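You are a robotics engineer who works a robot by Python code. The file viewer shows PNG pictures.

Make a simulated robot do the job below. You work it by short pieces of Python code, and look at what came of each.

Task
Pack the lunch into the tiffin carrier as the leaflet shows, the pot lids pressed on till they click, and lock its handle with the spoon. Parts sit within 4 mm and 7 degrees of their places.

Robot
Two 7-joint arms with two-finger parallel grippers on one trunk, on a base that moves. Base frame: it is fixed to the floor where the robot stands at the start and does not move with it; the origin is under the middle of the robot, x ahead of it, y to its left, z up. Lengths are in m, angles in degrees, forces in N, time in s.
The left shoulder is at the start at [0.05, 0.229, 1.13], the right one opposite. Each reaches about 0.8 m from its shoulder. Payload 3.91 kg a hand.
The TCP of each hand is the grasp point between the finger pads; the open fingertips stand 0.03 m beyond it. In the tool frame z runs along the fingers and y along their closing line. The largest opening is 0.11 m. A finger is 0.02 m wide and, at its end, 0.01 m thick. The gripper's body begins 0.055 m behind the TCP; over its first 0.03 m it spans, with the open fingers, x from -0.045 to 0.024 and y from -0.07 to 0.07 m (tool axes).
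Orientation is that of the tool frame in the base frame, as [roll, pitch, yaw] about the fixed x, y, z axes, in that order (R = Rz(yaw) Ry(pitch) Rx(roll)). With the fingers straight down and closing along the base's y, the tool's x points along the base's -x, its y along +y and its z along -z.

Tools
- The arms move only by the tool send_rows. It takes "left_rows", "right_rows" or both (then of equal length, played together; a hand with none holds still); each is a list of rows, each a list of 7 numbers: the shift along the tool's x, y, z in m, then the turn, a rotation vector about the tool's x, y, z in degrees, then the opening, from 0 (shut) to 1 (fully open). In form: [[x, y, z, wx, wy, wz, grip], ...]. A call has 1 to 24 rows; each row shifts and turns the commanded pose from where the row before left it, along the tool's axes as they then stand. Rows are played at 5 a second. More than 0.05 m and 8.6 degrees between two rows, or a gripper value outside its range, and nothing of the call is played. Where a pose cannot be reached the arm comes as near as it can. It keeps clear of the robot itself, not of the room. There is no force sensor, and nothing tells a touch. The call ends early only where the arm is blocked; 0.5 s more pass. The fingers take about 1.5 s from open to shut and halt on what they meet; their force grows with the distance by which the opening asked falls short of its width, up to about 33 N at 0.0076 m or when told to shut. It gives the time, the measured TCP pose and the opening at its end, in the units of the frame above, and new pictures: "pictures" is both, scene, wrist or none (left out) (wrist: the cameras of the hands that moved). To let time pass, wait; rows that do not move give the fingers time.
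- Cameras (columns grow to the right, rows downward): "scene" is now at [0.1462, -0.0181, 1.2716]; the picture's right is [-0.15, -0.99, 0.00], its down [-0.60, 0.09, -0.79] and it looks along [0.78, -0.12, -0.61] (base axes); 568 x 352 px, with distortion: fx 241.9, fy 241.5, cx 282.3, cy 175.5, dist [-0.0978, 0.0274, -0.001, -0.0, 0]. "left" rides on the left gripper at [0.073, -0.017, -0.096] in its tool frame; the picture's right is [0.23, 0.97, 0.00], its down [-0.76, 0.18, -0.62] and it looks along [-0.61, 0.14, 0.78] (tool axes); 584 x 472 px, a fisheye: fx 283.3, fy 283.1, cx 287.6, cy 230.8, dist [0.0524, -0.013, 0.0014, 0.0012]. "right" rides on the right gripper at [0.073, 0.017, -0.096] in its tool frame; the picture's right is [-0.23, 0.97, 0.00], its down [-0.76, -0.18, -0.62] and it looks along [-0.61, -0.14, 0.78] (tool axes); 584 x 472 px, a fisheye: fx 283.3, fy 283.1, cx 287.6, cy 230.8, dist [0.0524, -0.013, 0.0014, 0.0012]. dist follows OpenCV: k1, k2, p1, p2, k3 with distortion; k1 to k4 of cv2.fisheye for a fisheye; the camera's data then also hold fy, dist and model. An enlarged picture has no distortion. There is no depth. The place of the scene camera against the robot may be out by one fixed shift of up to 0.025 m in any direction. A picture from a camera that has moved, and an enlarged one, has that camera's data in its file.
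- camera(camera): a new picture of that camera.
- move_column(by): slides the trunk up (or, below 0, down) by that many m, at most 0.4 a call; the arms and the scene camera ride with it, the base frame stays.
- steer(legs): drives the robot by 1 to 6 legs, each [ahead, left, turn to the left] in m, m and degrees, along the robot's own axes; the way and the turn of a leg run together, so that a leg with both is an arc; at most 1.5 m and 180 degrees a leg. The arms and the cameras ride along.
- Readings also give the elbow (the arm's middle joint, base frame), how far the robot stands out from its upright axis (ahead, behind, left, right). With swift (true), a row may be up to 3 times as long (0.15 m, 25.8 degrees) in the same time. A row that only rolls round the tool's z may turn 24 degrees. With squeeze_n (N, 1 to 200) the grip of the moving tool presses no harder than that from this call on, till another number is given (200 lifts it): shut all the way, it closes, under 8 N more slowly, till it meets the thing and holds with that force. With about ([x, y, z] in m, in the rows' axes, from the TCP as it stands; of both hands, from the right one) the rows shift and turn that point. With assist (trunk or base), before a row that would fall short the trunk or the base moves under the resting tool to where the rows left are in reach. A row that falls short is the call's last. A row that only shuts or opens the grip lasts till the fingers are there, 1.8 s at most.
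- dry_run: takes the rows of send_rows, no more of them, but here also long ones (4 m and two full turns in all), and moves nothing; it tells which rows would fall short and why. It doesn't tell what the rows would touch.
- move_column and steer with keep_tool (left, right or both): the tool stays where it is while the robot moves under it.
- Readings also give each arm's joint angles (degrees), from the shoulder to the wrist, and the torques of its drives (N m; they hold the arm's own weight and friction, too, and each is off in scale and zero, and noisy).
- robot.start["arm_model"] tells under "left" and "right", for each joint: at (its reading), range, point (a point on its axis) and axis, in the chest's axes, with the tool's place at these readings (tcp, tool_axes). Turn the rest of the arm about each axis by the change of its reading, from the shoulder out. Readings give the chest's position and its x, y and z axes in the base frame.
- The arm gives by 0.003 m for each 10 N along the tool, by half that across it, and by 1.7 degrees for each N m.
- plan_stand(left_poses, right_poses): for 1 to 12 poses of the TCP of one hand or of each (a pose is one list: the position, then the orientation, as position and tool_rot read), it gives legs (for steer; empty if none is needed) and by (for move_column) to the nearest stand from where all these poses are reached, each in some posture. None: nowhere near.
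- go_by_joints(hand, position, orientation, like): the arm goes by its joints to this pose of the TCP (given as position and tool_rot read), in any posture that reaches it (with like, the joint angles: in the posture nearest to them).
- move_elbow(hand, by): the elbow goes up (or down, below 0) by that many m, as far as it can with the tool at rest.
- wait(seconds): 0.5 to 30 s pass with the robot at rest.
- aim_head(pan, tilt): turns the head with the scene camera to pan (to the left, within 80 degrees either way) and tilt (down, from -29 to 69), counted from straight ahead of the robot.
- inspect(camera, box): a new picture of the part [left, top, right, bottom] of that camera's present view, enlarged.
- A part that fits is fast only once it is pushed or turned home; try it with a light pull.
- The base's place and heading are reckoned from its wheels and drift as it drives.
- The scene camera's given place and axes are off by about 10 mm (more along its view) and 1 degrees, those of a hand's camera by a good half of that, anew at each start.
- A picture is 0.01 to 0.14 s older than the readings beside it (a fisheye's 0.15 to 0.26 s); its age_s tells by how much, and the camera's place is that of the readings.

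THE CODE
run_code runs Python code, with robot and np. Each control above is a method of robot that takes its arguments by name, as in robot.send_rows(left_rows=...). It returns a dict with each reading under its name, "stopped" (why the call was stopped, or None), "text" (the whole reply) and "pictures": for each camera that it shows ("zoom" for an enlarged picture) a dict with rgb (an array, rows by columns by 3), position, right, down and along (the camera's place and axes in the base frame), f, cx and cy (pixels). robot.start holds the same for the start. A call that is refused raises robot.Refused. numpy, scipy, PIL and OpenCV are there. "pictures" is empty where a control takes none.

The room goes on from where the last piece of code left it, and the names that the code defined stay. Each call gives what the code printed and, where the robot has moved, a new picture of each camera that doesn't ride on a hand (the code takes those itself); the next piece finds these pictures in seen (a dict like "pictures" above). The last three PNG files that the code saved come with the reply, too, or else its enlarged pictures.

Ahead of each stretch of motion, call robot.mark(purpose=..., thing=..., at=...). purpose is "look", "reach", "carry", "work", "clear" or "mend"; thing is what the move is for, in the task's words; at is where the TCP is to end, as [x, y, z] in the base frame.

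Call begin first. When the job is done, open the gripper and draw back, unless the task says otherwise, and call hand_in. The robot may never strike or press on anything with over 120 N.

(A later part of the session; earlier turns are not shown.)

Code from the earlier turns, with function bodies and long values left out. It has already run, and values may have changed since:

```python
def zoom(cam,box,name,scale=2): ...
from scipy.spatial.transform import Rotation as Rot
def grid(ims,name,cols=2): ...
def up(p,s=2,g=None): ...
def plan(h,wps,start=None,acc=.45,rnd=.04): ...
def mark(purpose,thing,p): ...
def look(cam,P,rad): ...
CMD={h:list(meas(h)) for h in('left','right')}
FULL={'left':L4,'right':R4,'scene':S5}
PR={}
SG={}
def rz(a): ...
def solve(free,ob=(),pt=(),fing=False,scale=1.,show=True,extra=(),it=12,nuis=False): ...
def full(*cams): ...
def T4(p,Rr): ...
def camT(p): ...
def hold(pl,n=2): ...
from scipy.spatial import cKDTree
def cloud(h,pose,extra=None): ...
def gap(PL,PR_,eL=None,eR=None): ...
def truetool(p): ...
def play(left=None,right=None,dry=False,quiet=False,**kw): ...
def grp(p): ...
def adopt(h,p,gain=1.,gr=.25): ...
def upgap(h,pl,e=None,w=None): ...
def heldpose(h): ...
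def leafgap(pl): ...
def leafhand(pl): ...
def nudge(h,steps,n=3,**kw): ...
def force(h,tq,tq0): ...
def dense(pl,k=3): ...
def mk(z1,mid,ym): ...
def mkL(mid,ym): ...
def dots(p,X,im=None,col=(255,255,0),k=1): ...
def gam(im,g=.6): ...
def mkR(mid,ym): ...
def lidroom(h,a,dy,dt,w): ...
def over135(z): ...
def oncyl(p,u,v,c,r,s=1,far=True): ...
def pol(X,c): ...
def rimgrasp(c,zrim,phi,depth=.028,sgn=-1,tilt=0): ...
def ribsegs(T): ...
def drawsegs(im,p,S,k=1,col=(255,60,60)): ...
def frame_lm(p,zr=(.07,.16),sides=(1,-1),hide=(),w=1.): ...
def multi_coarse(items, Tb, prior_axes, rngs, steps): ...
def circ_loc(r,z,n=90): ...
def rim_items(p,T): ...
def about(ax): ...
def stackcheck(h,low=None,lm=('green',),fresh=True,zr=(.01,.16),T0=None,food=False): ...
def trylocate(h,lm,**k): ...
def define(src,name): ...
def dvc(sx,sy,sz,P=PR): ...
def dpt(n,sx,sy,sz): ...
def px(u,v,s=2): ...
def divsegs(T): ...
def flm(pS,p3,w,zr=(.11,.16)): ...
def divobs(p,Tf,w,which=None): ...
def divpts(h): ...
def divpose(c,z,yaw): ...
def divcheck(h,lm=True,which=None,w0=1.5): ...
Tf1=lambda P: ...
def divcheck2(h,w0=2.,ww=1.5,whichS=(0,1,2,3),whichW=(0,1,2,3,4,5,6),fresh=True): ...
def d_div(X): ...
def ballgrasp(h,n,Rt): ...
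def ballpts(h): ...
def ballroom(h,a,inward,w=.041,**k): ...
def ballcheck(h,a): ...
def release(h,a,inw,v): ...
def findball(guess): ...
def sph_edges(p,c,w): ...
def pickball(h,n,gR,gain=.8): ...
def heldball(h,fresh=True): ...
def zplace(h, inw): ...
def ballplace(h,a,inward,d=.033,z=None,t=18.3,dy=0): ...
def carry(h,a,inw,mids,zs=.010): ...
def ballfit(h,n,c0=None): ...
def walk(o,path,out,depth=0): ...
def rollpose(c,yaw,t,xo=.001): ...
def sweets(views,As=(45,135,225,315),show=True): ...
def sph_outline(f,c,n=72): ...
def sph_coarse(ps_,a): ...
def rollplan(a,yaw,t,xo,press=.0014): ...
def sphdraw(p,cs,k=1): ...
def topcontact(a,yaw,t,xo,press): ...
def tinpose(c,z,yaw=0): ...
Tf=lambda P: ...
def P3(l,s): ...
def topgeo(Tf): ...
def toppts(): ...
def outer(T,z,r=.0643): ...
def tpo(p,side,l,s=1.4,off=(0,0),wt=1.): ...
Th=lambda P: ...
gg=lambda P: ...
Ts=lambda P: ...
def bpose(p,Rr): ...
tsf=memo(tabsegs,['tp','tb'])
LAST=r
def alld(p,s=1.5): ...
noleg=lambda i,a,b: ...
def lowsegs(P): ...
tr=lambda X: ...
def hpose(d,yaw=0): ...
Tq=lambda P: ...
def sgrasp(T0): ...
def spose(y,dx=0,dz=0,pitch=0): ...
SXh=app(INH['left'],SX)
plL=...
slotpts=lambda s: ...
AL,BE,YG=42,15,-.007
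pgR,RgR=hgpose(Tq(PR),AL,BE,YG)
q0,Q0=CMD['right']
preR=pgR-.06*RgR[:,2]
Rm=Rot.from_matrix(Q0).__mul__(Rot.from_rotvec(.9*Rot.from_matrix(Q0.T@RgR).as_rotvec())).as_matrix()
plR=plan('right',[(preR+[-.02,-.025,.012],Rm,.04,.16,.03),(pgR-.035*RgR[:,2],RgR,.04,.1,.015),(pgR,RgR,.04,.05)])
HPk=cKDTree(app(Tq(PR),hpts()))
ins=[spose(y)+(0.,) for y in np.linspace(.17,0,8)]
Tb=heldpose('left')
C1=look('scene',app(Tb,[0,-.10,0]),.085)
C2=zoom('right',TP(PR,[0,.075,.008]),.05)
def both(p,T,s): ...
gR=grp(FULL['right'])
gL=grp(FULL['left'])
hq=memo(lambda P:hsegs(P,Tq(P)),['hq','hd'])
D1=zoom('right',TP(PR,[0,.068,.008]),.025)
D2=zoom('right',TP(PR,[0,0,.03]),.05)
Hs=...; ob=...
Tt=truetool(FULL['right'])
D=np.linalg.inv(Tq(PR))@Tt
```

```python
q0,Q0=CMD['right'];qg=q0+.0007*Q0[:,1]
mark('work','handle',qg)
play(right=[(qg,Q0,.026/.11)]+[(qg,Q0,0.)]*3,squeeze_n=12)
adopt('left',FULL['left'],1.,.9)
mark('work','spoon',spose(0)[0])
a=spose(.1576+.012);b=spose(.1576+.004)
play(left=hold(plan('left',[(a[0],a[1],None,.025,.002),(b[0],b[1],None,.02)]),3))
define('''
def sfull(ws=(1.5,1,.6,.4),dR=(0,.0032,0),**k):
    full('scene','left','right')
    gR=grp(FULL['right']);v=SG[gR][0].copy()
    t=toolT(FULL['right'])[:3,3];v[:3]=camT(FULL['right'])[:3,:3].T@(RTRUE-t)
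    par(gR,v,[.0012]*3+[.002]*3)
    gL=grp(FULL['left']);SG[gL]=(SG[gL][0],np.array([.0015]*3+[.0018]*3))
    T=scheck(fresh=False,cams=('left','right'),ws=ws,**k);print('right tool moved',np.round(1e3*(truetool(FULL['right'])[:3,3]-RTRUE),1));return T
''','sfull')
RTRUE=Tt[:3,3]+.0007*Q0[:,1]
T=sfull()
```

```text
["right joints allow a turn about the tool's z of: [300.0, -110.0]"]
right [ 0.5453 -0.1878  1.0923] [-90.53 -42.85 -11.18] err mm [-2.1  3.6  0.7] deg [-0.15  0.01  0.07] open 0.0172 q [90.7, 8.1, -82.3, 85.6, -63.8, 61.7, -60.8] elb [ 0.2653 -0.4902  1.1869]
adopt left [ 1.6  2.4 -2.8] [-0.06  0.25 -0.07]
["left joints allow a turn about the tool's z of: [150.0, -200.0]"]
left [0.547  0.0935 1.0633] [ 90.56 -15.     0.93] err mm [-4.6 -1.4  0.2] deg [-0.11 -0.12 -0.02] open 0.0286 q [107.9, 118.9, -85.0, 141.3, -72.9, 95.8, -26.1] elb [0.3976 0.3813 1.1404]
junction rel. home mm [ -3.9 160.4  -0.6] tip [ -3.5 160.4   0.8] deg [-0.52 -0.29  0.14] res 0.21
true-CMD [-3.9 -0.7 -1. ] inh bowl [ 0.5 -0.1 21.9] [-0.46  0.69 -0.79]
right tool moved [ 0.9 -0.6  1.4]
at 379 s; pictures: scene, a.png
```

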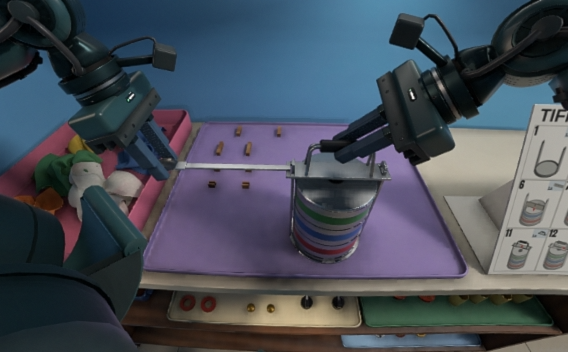

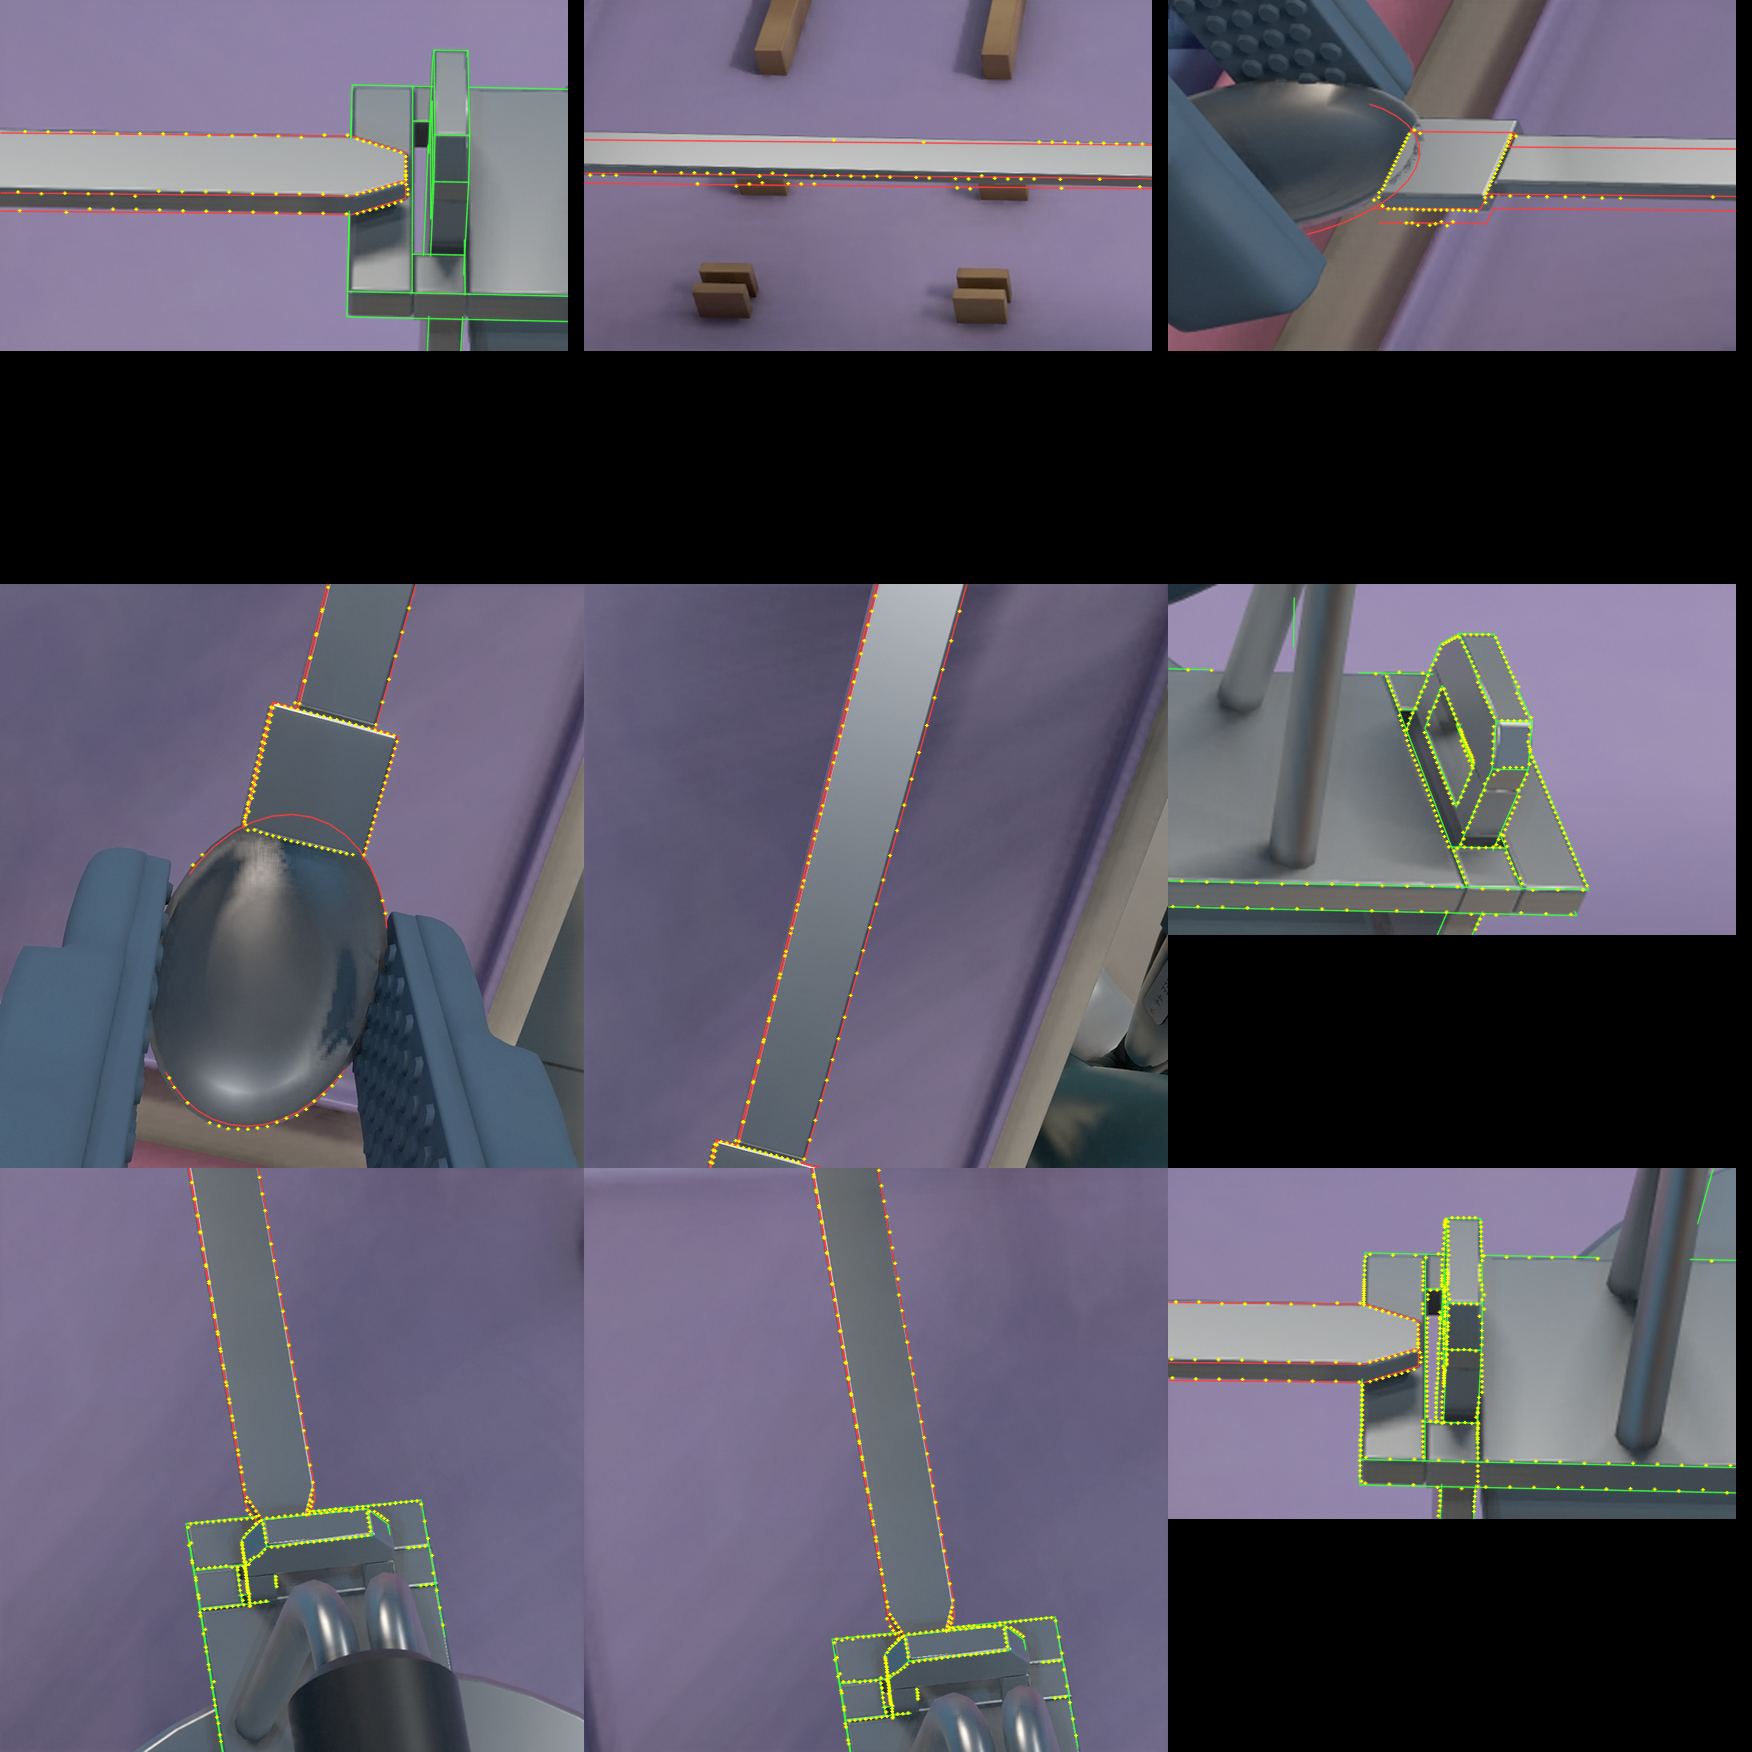

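```python
T0=T@T4([0,-.1576,0],np.eye(3))@T4([0,0,0],Rot.from_euler('x',.7,degrees=True).as_matrix())@T4([0,.1576,0],np.eye(3))
gL=grp(FULL['left']);PR[gL][:3]+=camT(FULL['left'])[:3,:3].T@np.array([0,0,.002])
T=scheck(T0,fresh=False,cams=('left','right'),ws=(.8,.6,.4))
print(LAST['chest position'],LAST['trunk travel left (down, up)'],LAST['left_joint torques'],LAST['right_joint torques'])
```

```text
junction rel. home mm [ -3.3 160.4   1. ] tip [ -3.6 160.4   0.6] deg [ 0.15  1.04 -0.12] res 0.16
true-CMD [-3.4 -0.8  0.2] inh bowl [ 0.7 -0.4 21.1] [ 0.19  2.04 -1.04]
[0.1453, -0.0531, 1.1817] [-0.402, 0.101] [0.56, -0.91, 3.47, -0.72, -0.01, -0.38, -0.06] [14.6, 0.48, 6.94, 0.27, 0.33, -0.54, 0.03]
at 379 s; pictures: a.png
```

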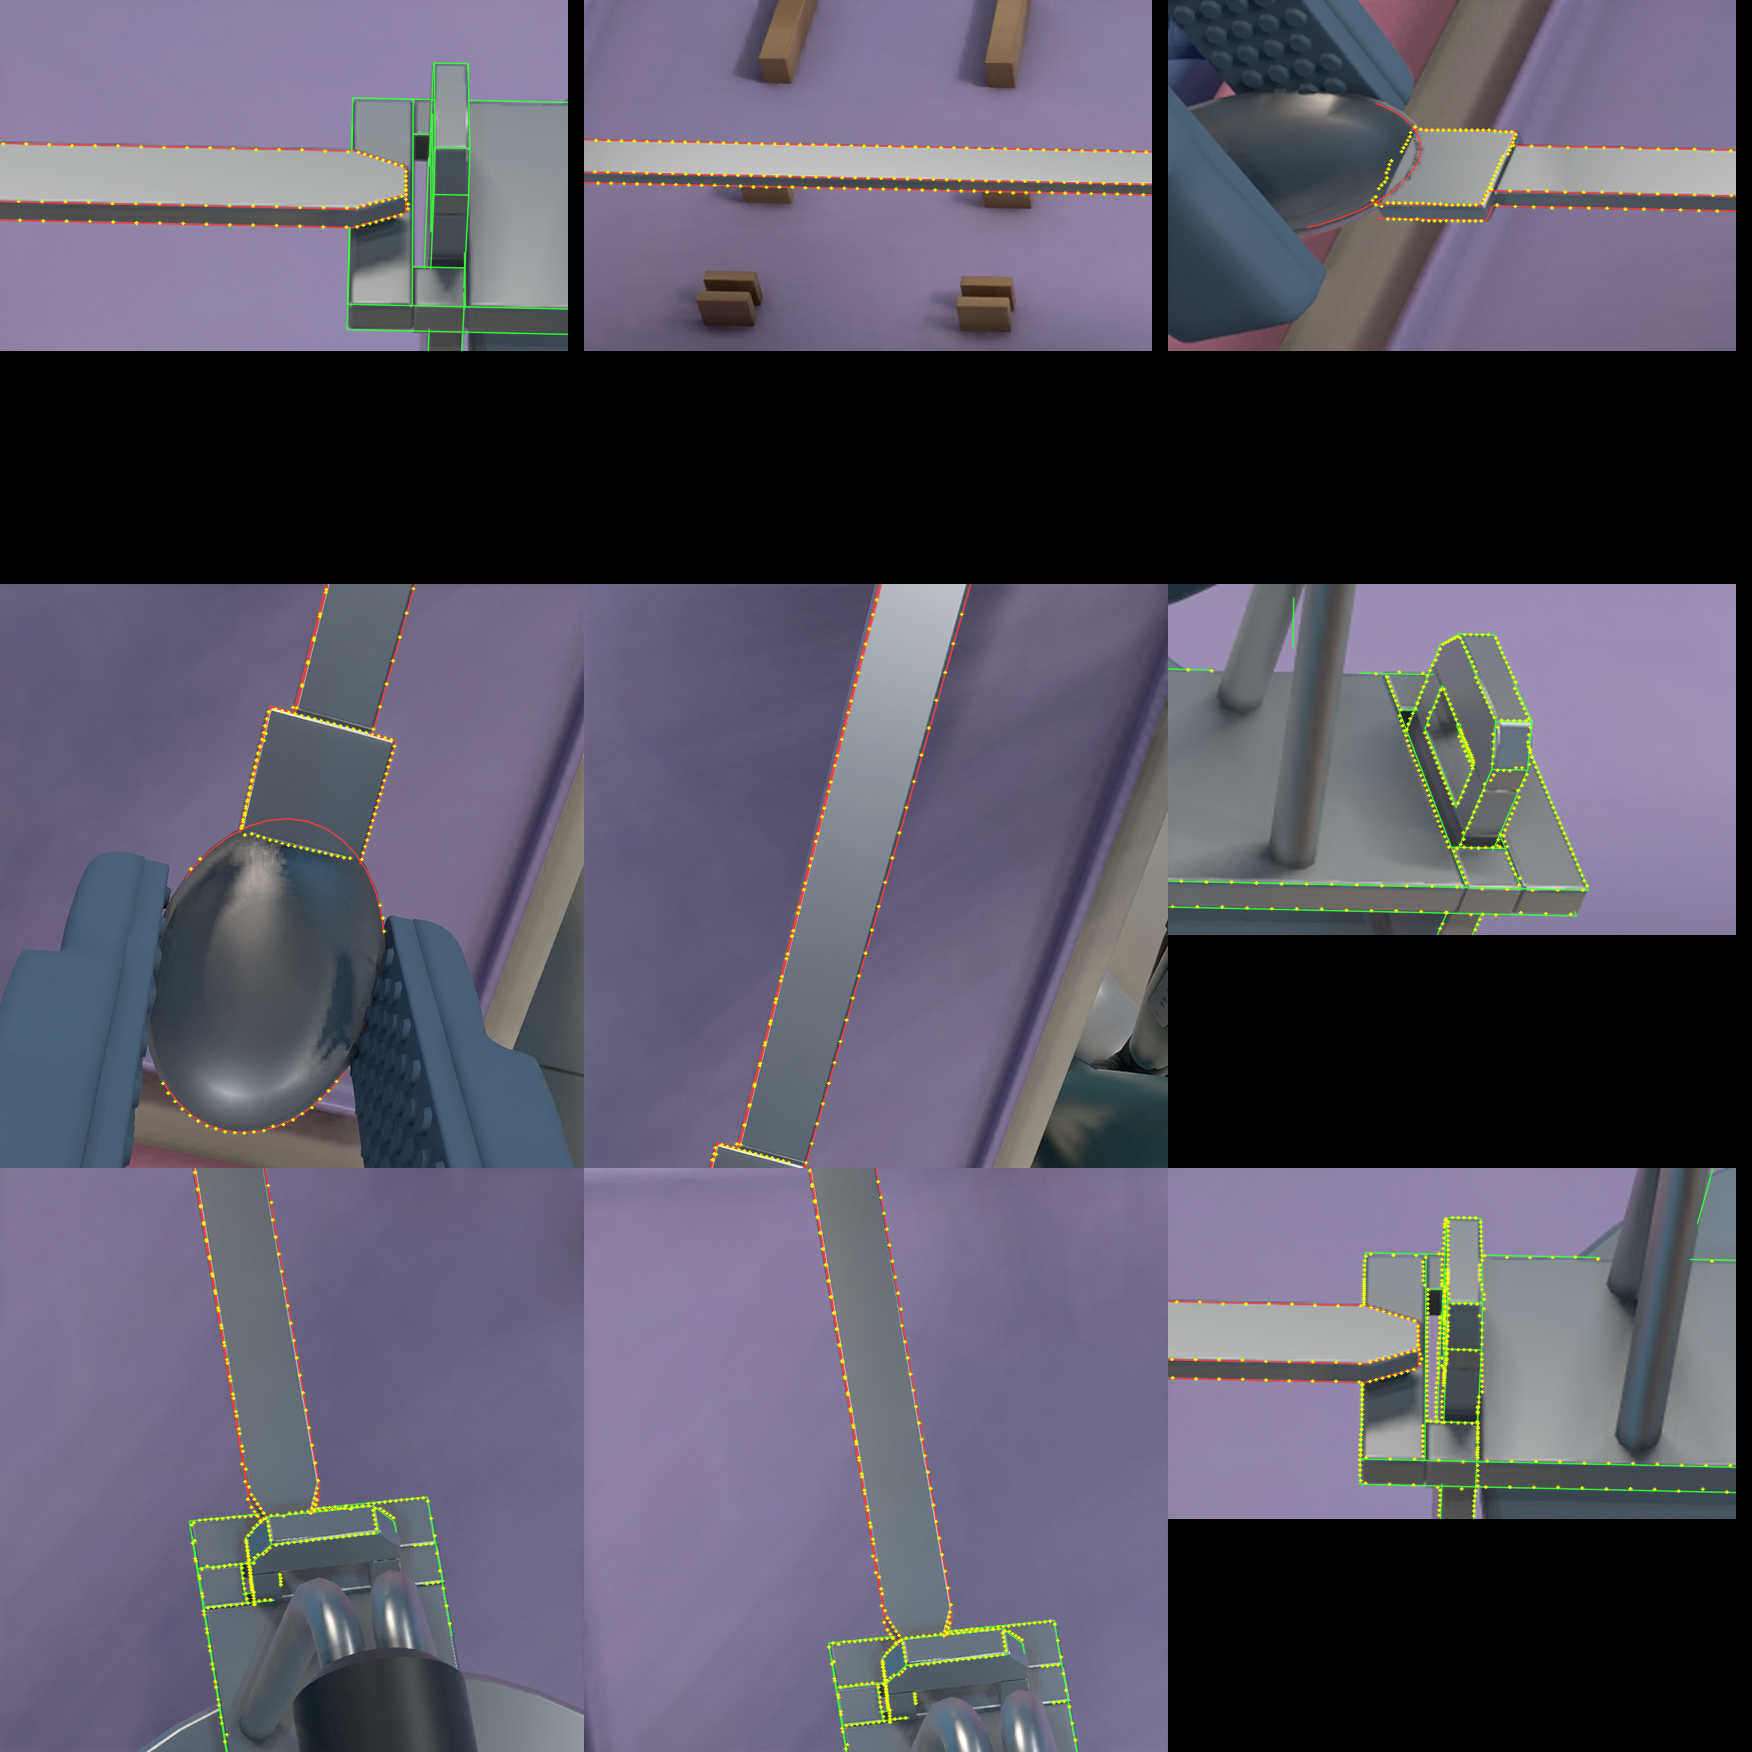

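```python
RTRUE=truetool(FULL['right'])[:3,3]
nudge('left',[([.0032,0,-.0005],.015)],n=3)
Tprev=T.copy();T0=T.copy();T0[:3,3]+=[.0032,0,-.0005]
define('''
def sscan(T0):
    """coarse search for the spoon's offset (n,z at tip and junction) in scene and right views"""
    Hc=tabhulls(PR)+hhulls(PR,Tq(PR))+handsnow()
    pa=[look('scene',app(T0,[0,-.13,0]),.04),look('scene',app(T0,[0,-.015,0]),.04),zoom('right',TP(PR,[0,.085,.008]),.04)]
    lm=[look('scene',TP(PR,[0,s*.068,.006]),.028) for s in(1,-1)]+[zoom('right',TP(PR,[0,.068,.008]),.025)]
    for w in(1.5,1,.5):
        Hs=Hc+shulls(PR,T0);solve([],sum([wire(p,tsf,Hs,w)+wire(p,hq,Hs,w,keep=noleg) for p in lm],[]),nuis=True,show=False)
    ws,th,Ls=PR['sp'][:3];y=np.linspace(-Ls+.008,-.002,70);items=[]
    for p in pa:
        a=smooth(p);g=np.sqrt(sum(cv2.Sobel(a[...,k].astype(np.float32),cv2.CV_32F,1,0)**2+cv2.Sobel(a[...,k].astype(np.float32),cv2.CV_32F,0,1)**2 for k in range(3)));g=np.sqrt(cv2.GaussianBlur(g,(0,0),1.))
        E=[(ws,0),(-ws,0),(-ws,-th)] if p['cam']=='scene' else [(ws,0),(-ws,0)]
        L=np.vstack([np.stack([x+0*y,y,z+0*y],1) for x,z in E]);f=fix(p);X=app(T0,L);uv=proj(f,X)
        k=~hidden(f['position'],X,Hc,sh=-.001)&(uv[:,0]>5)&(uv[:,0]<g.shape[1]-5)&(uv[:,1]>25)&(uv[:,1]<g.shape[0]-25)
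        if k.sum()>5: items.append((p['cam'],f,g,L[k]))
    def sc(v,cam):
        s=0
        for c,f,g,L in items:
            if c!=cam: continue
            fr=-L[:,1]/Ls;X=app(T0,L)+np.stack([v[0]+0*fr,0*fr,v[1]+v[2]*fr],1);uv=proj(f,X);s+=map_coordinates(g,[uv[:,1],uv[:,0]],order=1).sum()
        return s
    ns=np.arange(-.005,.0051,.0002);n=ns[np.argmax([sc([a,0,0],'right') for a in ns])]
    c=[(sc([n,a,b],'scene'),a,b) for a in np.arange(-.005,.0051,.00025) for b in np.arange(-.003,.0031,.0005)];_,a,b=max(c)
    print('coarse n,z,dz_tip',np.round(1e3*np.array([n,a,b]),1))
    T=T0@T4([0,0,0],Rot.from_euler('x',-b/Ls).as_matrix());T[:3,3]+=[n,0,a];return T
def sfull(T0,ws=(1.,.6,.4),**k):
    global RTRUE
    full('scene','left','right')
    gR=grp(FULL['right']);v=SG[gR][0].copy();v[:3]=camT(FULL['right'])[:3,:3].T@(RTRUE-toolT(FULL['right'])[:3,3]);par(gR,v,[.0012]*3+[.002]*3)
    T1=sscan(T0)
    gL=grp(FULL['left']);SG[gL]=(SG[gL][0],np.array([.002]*3+[.0018]*3));d=(T1@np.linalg.inv(INH['left']))[:3,3]-truetool(FULL['left'])[:3,3];PR[gL][:3]+=camT(FULL['left'])[:3,:3].T@d
    T=scheck(T1,fresh=False,cams=('left','right'),ws=ws,**k);t=truetool(FULL['right'])[:3,3];print('right tool moved',np.round(1e3*(t-RTRUE),1));RTRUE=t;return T
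''','sscan')
T=sfull(T0)
```

```text
["left joints allow a turn about the tool's z of: [150.0, -200.0]"]
left [0.5516 0.0927 1.0625] [ 90.56 -15.     0.93] err mm [-3.2 -2.2 -0.1] deg [-0.11 -0.12 -0.02] open 0.0286 q [107.7, 118.4, -85.2, 140.4, -73.3, 95.6, -26.6] elb [0.3954 0.3826 1.1432]
coarse n,z,dz_tip [1.6 0.3 0. ]
junction rel. home mm [  1.8 160.7   0.5] tip [  1.3 160.7   0.2] deg [ 0.11  1.55 -0.2 ] res 0.16
true-CMD [-1.6 -0.5  0.1] inh bowl [ 0.7 -0.4 21.1] [ 0.05  2.53 -1.05]
right tool moved [-0.1 -0.3  0.5]
at 380 s; pictures: scene, a.png
```

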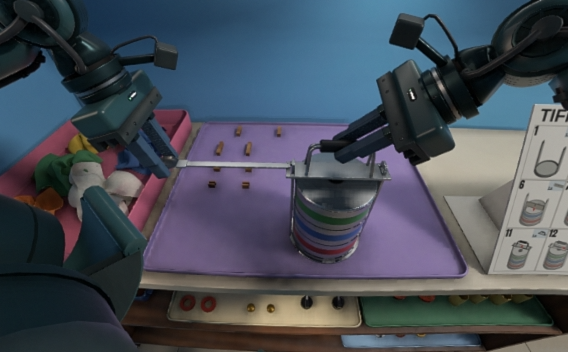

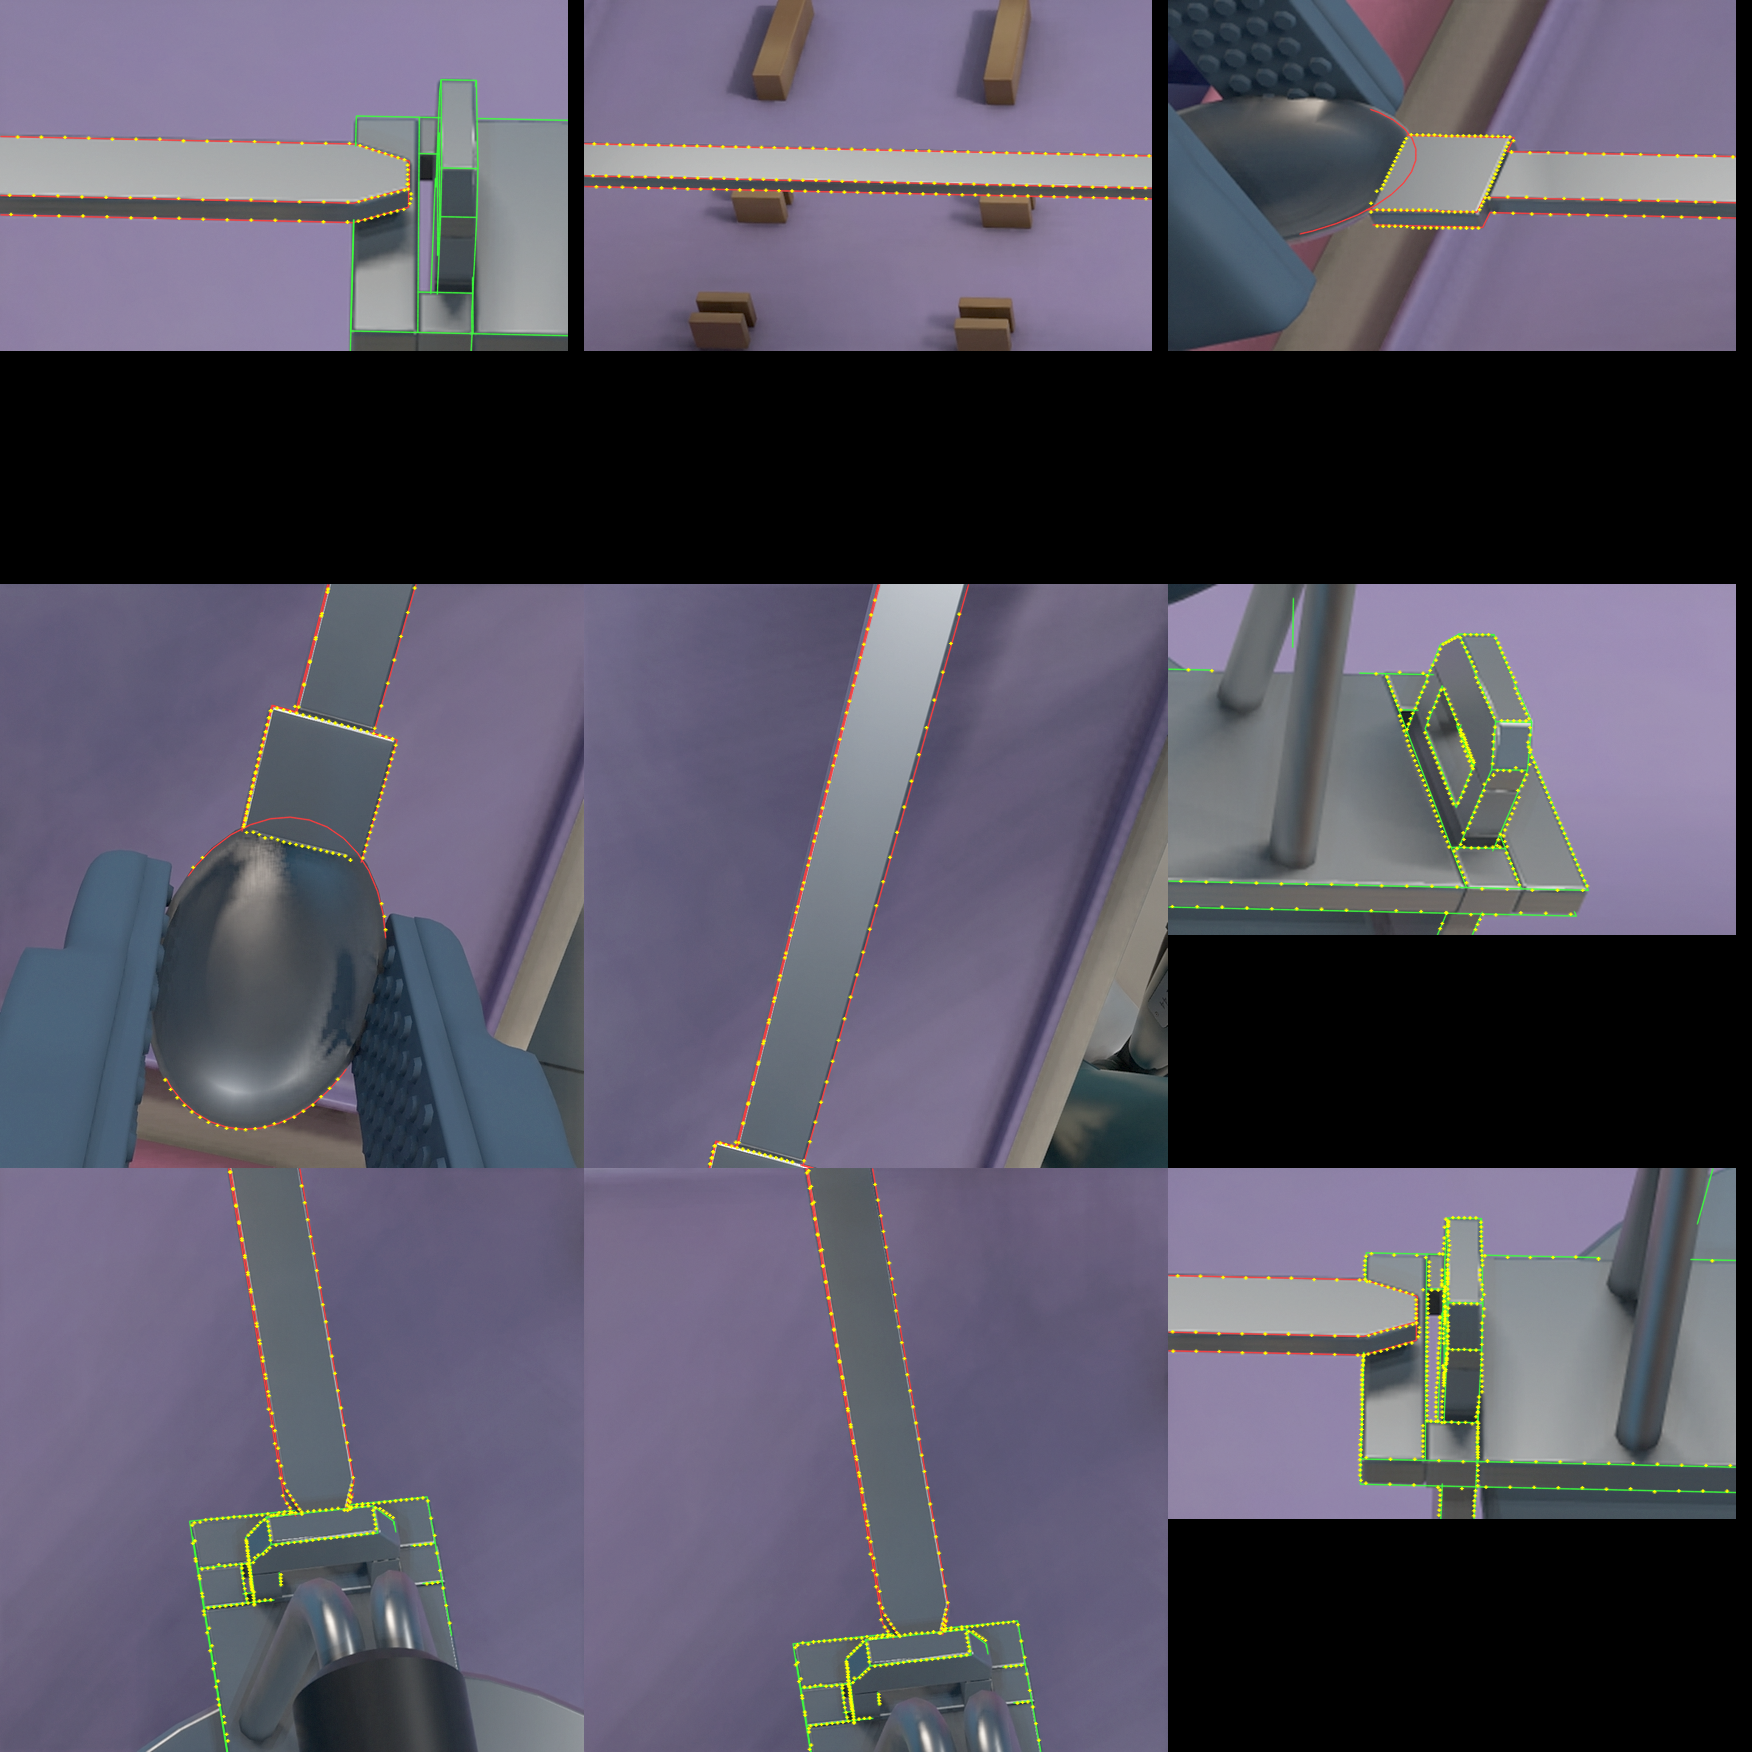

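```python
AX=rz(PR['tp'][3])@np.array([0,-1.,0]);tq0=np.array(LAST['left_joint torques'])
d=.02*AX+np.array([-.0003,0,-.0002])
nudge('left',[(d,.02)],n=3);print(force('left',LAST['left_joint torques'],tq0))
T0=T.copy();T0[:3,3]+=d+[-.001,0,0]
T=sfull(T0)
```

```text
["left joints allow a turn about the tool's z of: [150.0, -190.0]"]
left [0.552  0.0731 1.0635] [ 90.53 -15.     0.84] err mm [-2.4 -1.8  1.1] deg [-0.11 -0.02 -0.05] open 0.0286 q [106.9, 114.3, -85.5, 141.2, -73.6, 93.6, -22.2] elb [0.4152 0.3785 1.1492]
[ 0.4 -0.   1.3]
coarse n,z,dz_tip [ 1.2  0.8 -0.5]
junction rel. home mm [  2.1 140.7   0.6] tip [  1.3 140.7   0.1] deg [ 0.17  1.78 -0.27] res 0.15
true-CMD [-0.9 -0.6  0.6] inh bowl [ 0.7 -0.4 21.1] [ 0.09  2.75 -1.05]
right tool moved [-0.1 -0.1  0.1]
at 382 s; pictures: scene, a.png
```

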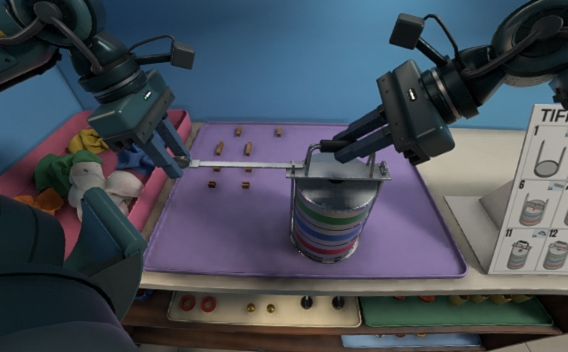

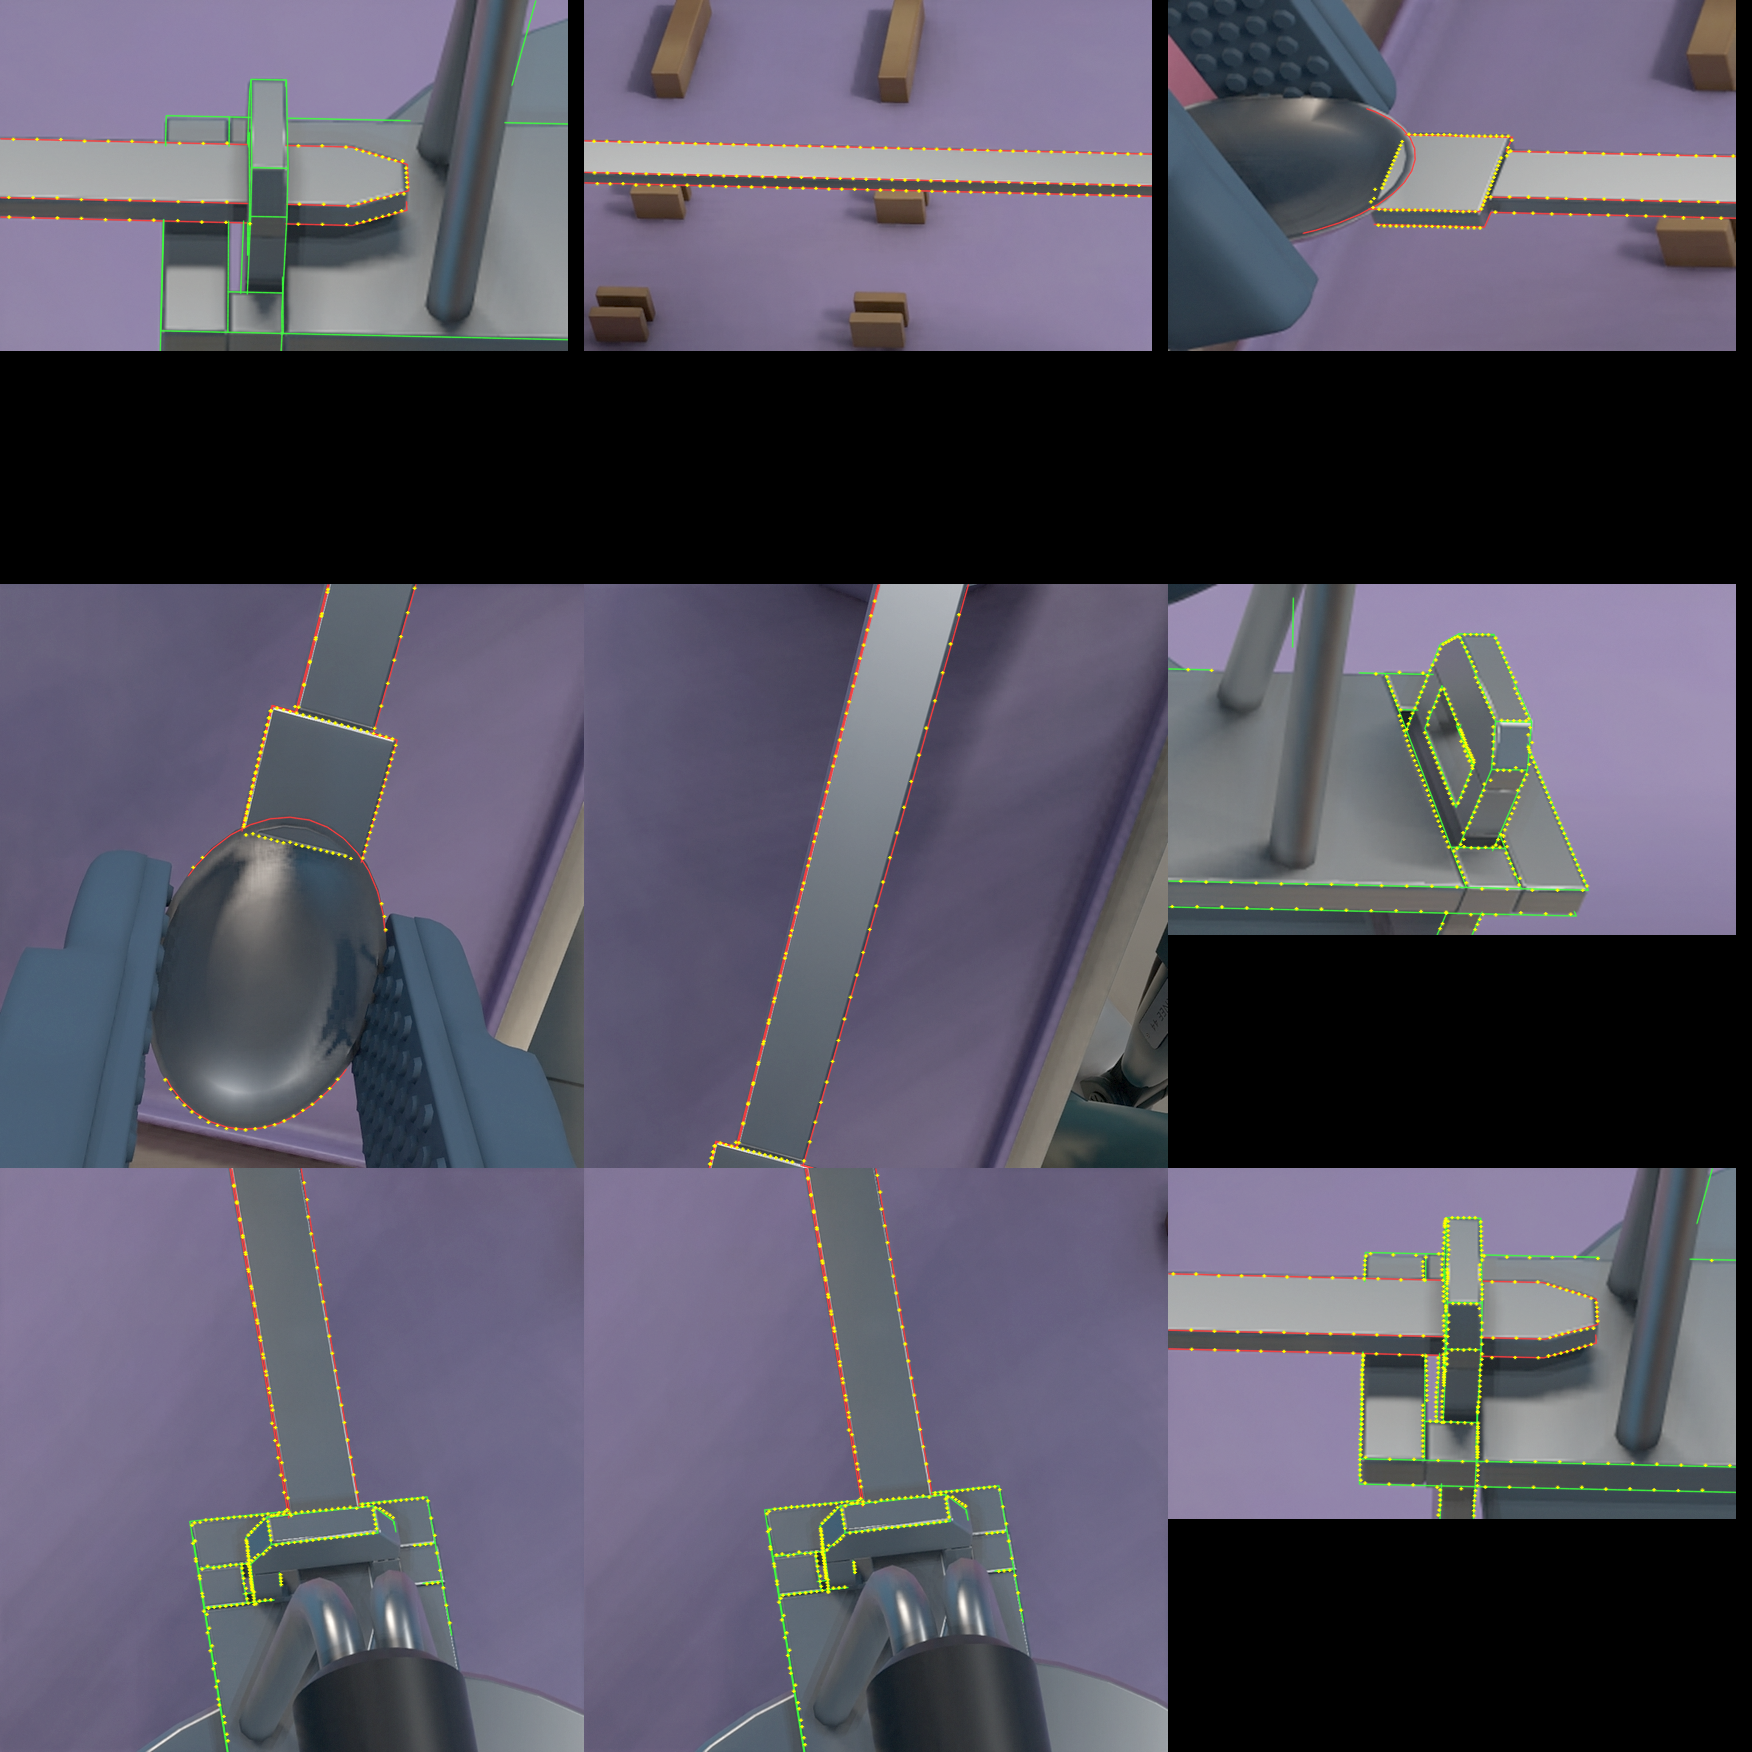

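```python
tq0=np.array(LAST['left_joint torques'])
d=.057*AX+np.array([-.0018,0,-.0004])
nudge('left',[(.012*AX+[-.0014,0,-.0003],.03),(d,.04)],n=3);print(force('left',LAST['left_joint torques'],tq0))
T0=T.copy();T0[:3,3]+=d
T=sfull(T0)
```

```text
["left joints allow a turn about the tool's z of: [160.0, -180.0]"]
left [0.5499 0.0172 1.0621] [ 90.56 -15.     0.93] err mm [-2.3 -0.7  0.1] deg [-0.11 -0.12 -0.02] open 0.0286 q [104.5, 101.6, -85.8, 142.3, -75.6, 88.5, -9.1] elb [0.4776 0.3486 1.172 ]
[-0.2 -0.   2. ]
coarse n,z,dz_tip [-0.6  0.   0.5]
junction rel. home mm [-0.4 83.9  0.3] tip [-0.6 83.9 -0.5] deg [ 0.29  1.89 -0.07] res 0.14
true-CMD [-1.8 -0.3  0.7] inh bowl [ 0.7 -0.4 21.1] [ 0.25  2.87 -1.05]
right tool moved [ 0.   0.3 -0.3]
at 384 s; pictures: scene, a.png
```

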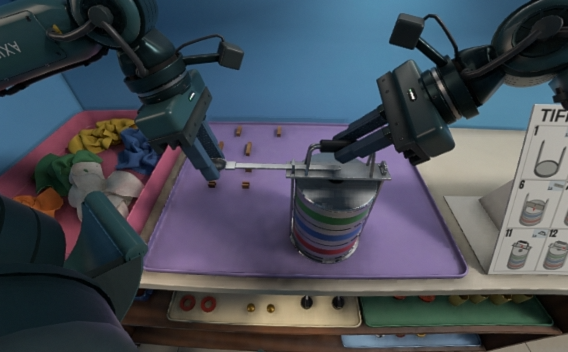

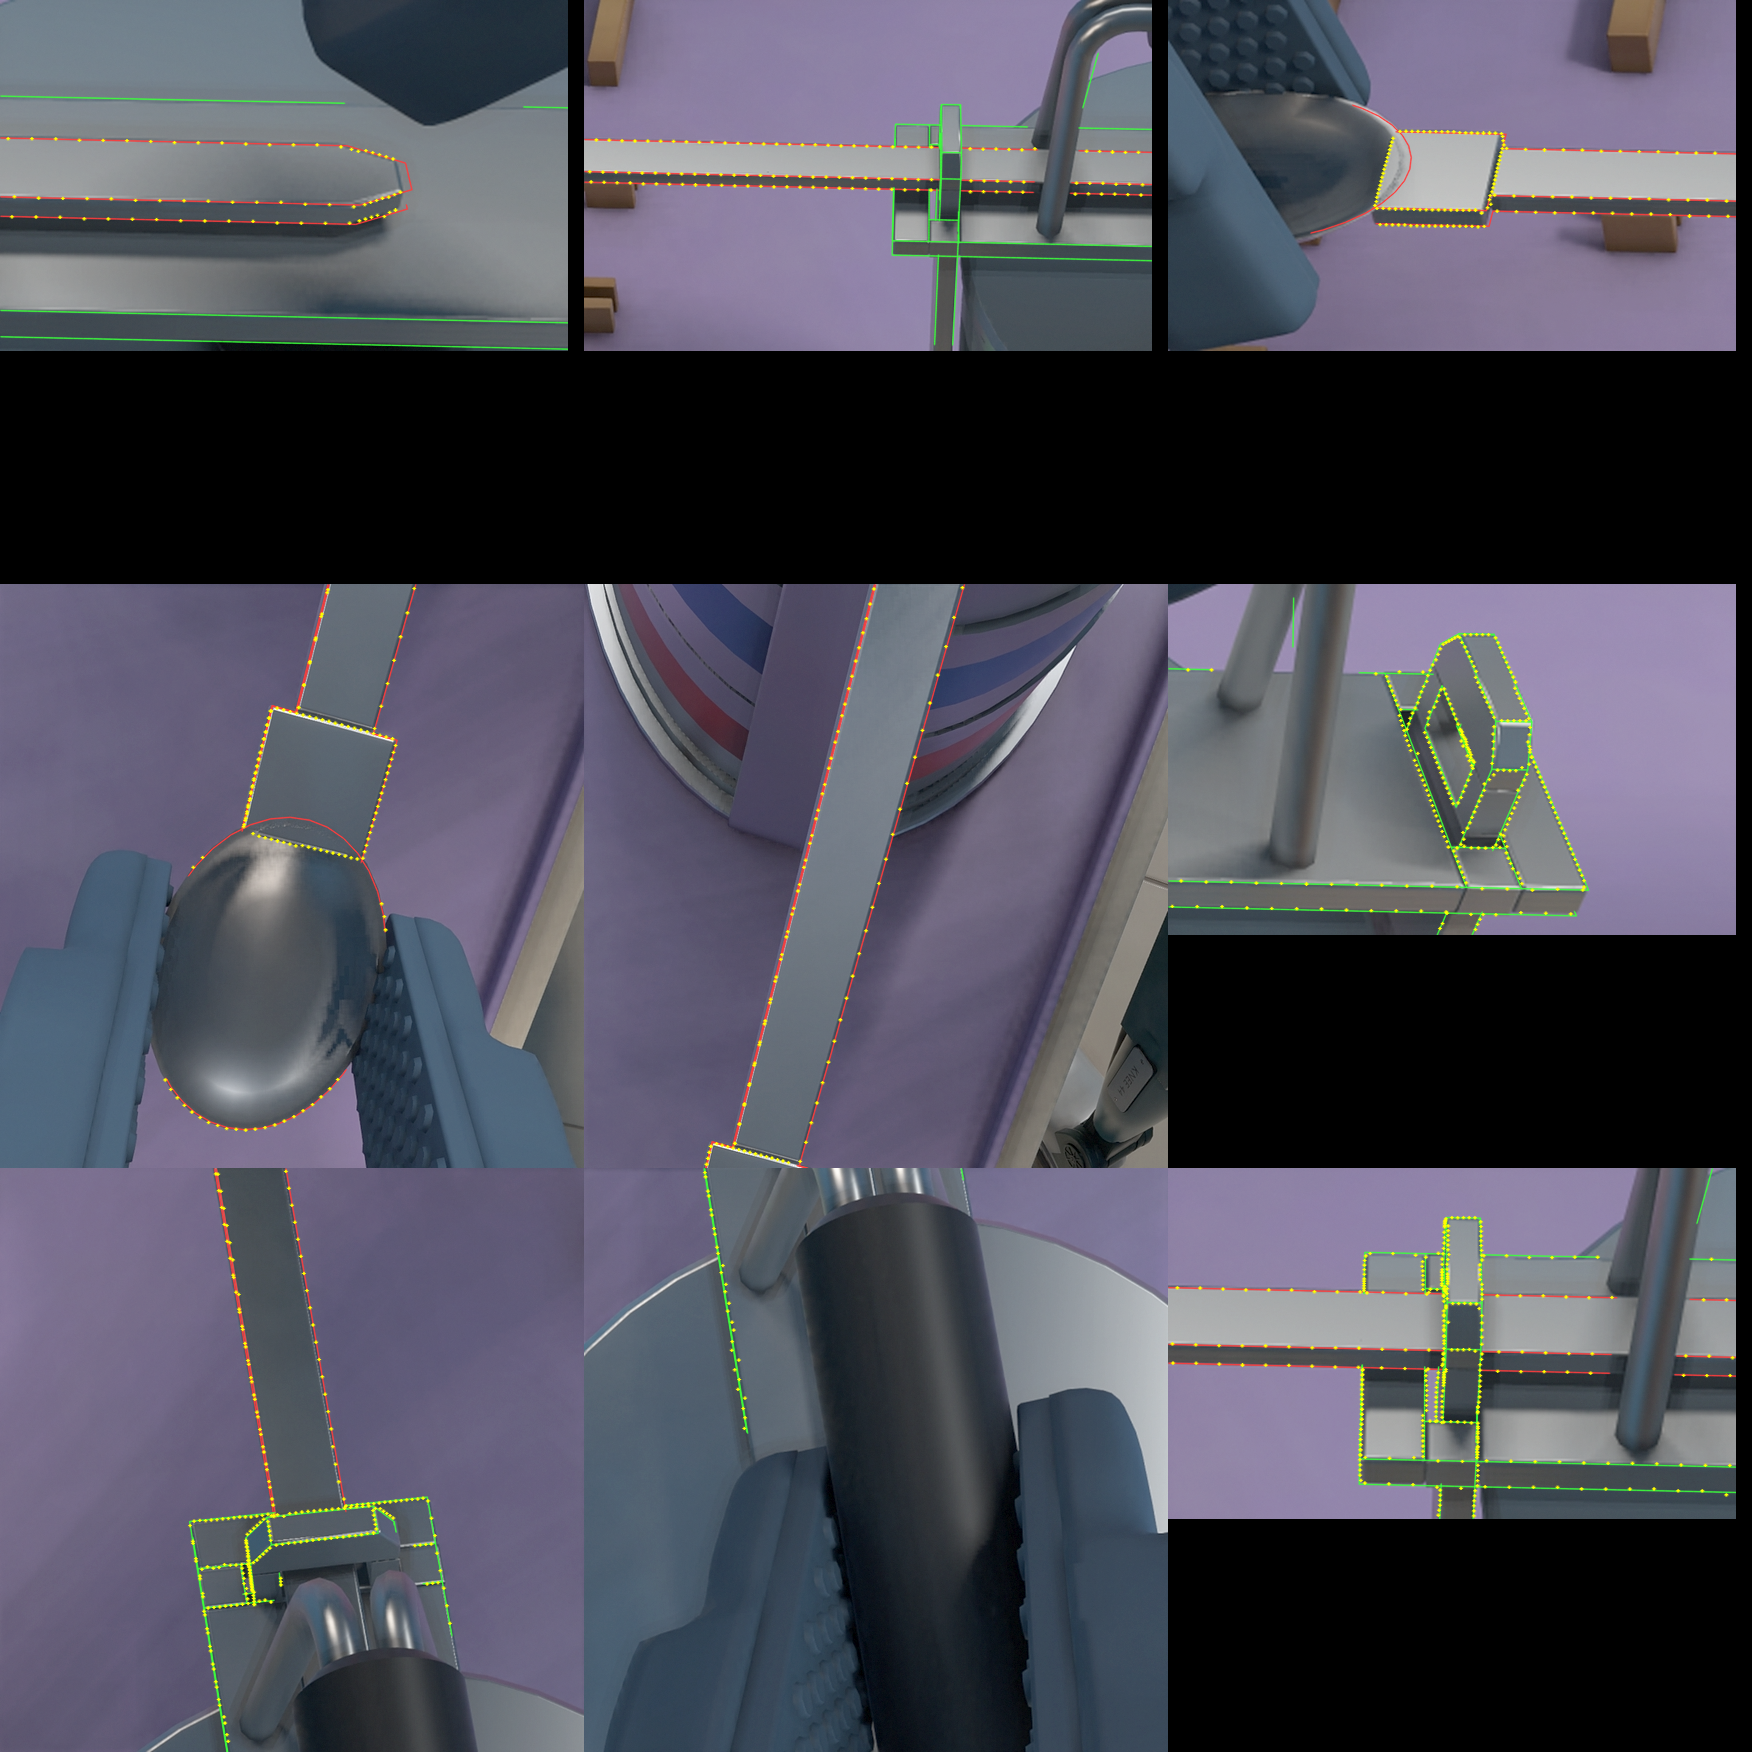

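```python
tq0=np.array(LAST['left_joint torques']);p0,R0=CMD['left']
d=.0572*AX+np.array([.0001,0,-.0002]);Rx=Rot.from_euler('x',-.18,degrees=True).as_matrix();j=T[:3,3]
p1=j+d+Rx@(p0-j)
play(left=hold(plan('left',[(p1,Rx@R0,None,.045)]),3));print(force('left',LAST['left_joint torques'],tq0))
T0=T4(j+d,Rx@T[:3,:3])
T=sfull(T0)
```

```text
["left joints allow a turn about the tool's z of: [170.0, -170.0]"]
left [ 0.5484 -0.0395  1.0622] [ 90.56 -15.     0.93] err mm [-3.5 -0.2  0.5] deg [ 0.07 -0.12 -0.02] open 0.0286 q [102.2, 87.3, -85.9, 140.2, -78.7, 85.0, 2.6] elb [0.5387 0.3029 1.1921]
[-0.3  3.2  6.8]
coarse n,z,dz_tip [-0.6  0.5 -1. ]
junction rel. home mm [-0.9 26.5  0.5] tip [-1.3 26.5 -0.5] deg [ 0.37  1.72 -0.12] res 0.18
true-CMD [-2.2 -0.6  1.2] inh bowl [ 0.7 -0.4 21. ] [ 0.29  2.64 -1.  ]
right tool moved [ 0.   0.2 -0.2]
at 386 s; pictures: scene, a.png
```

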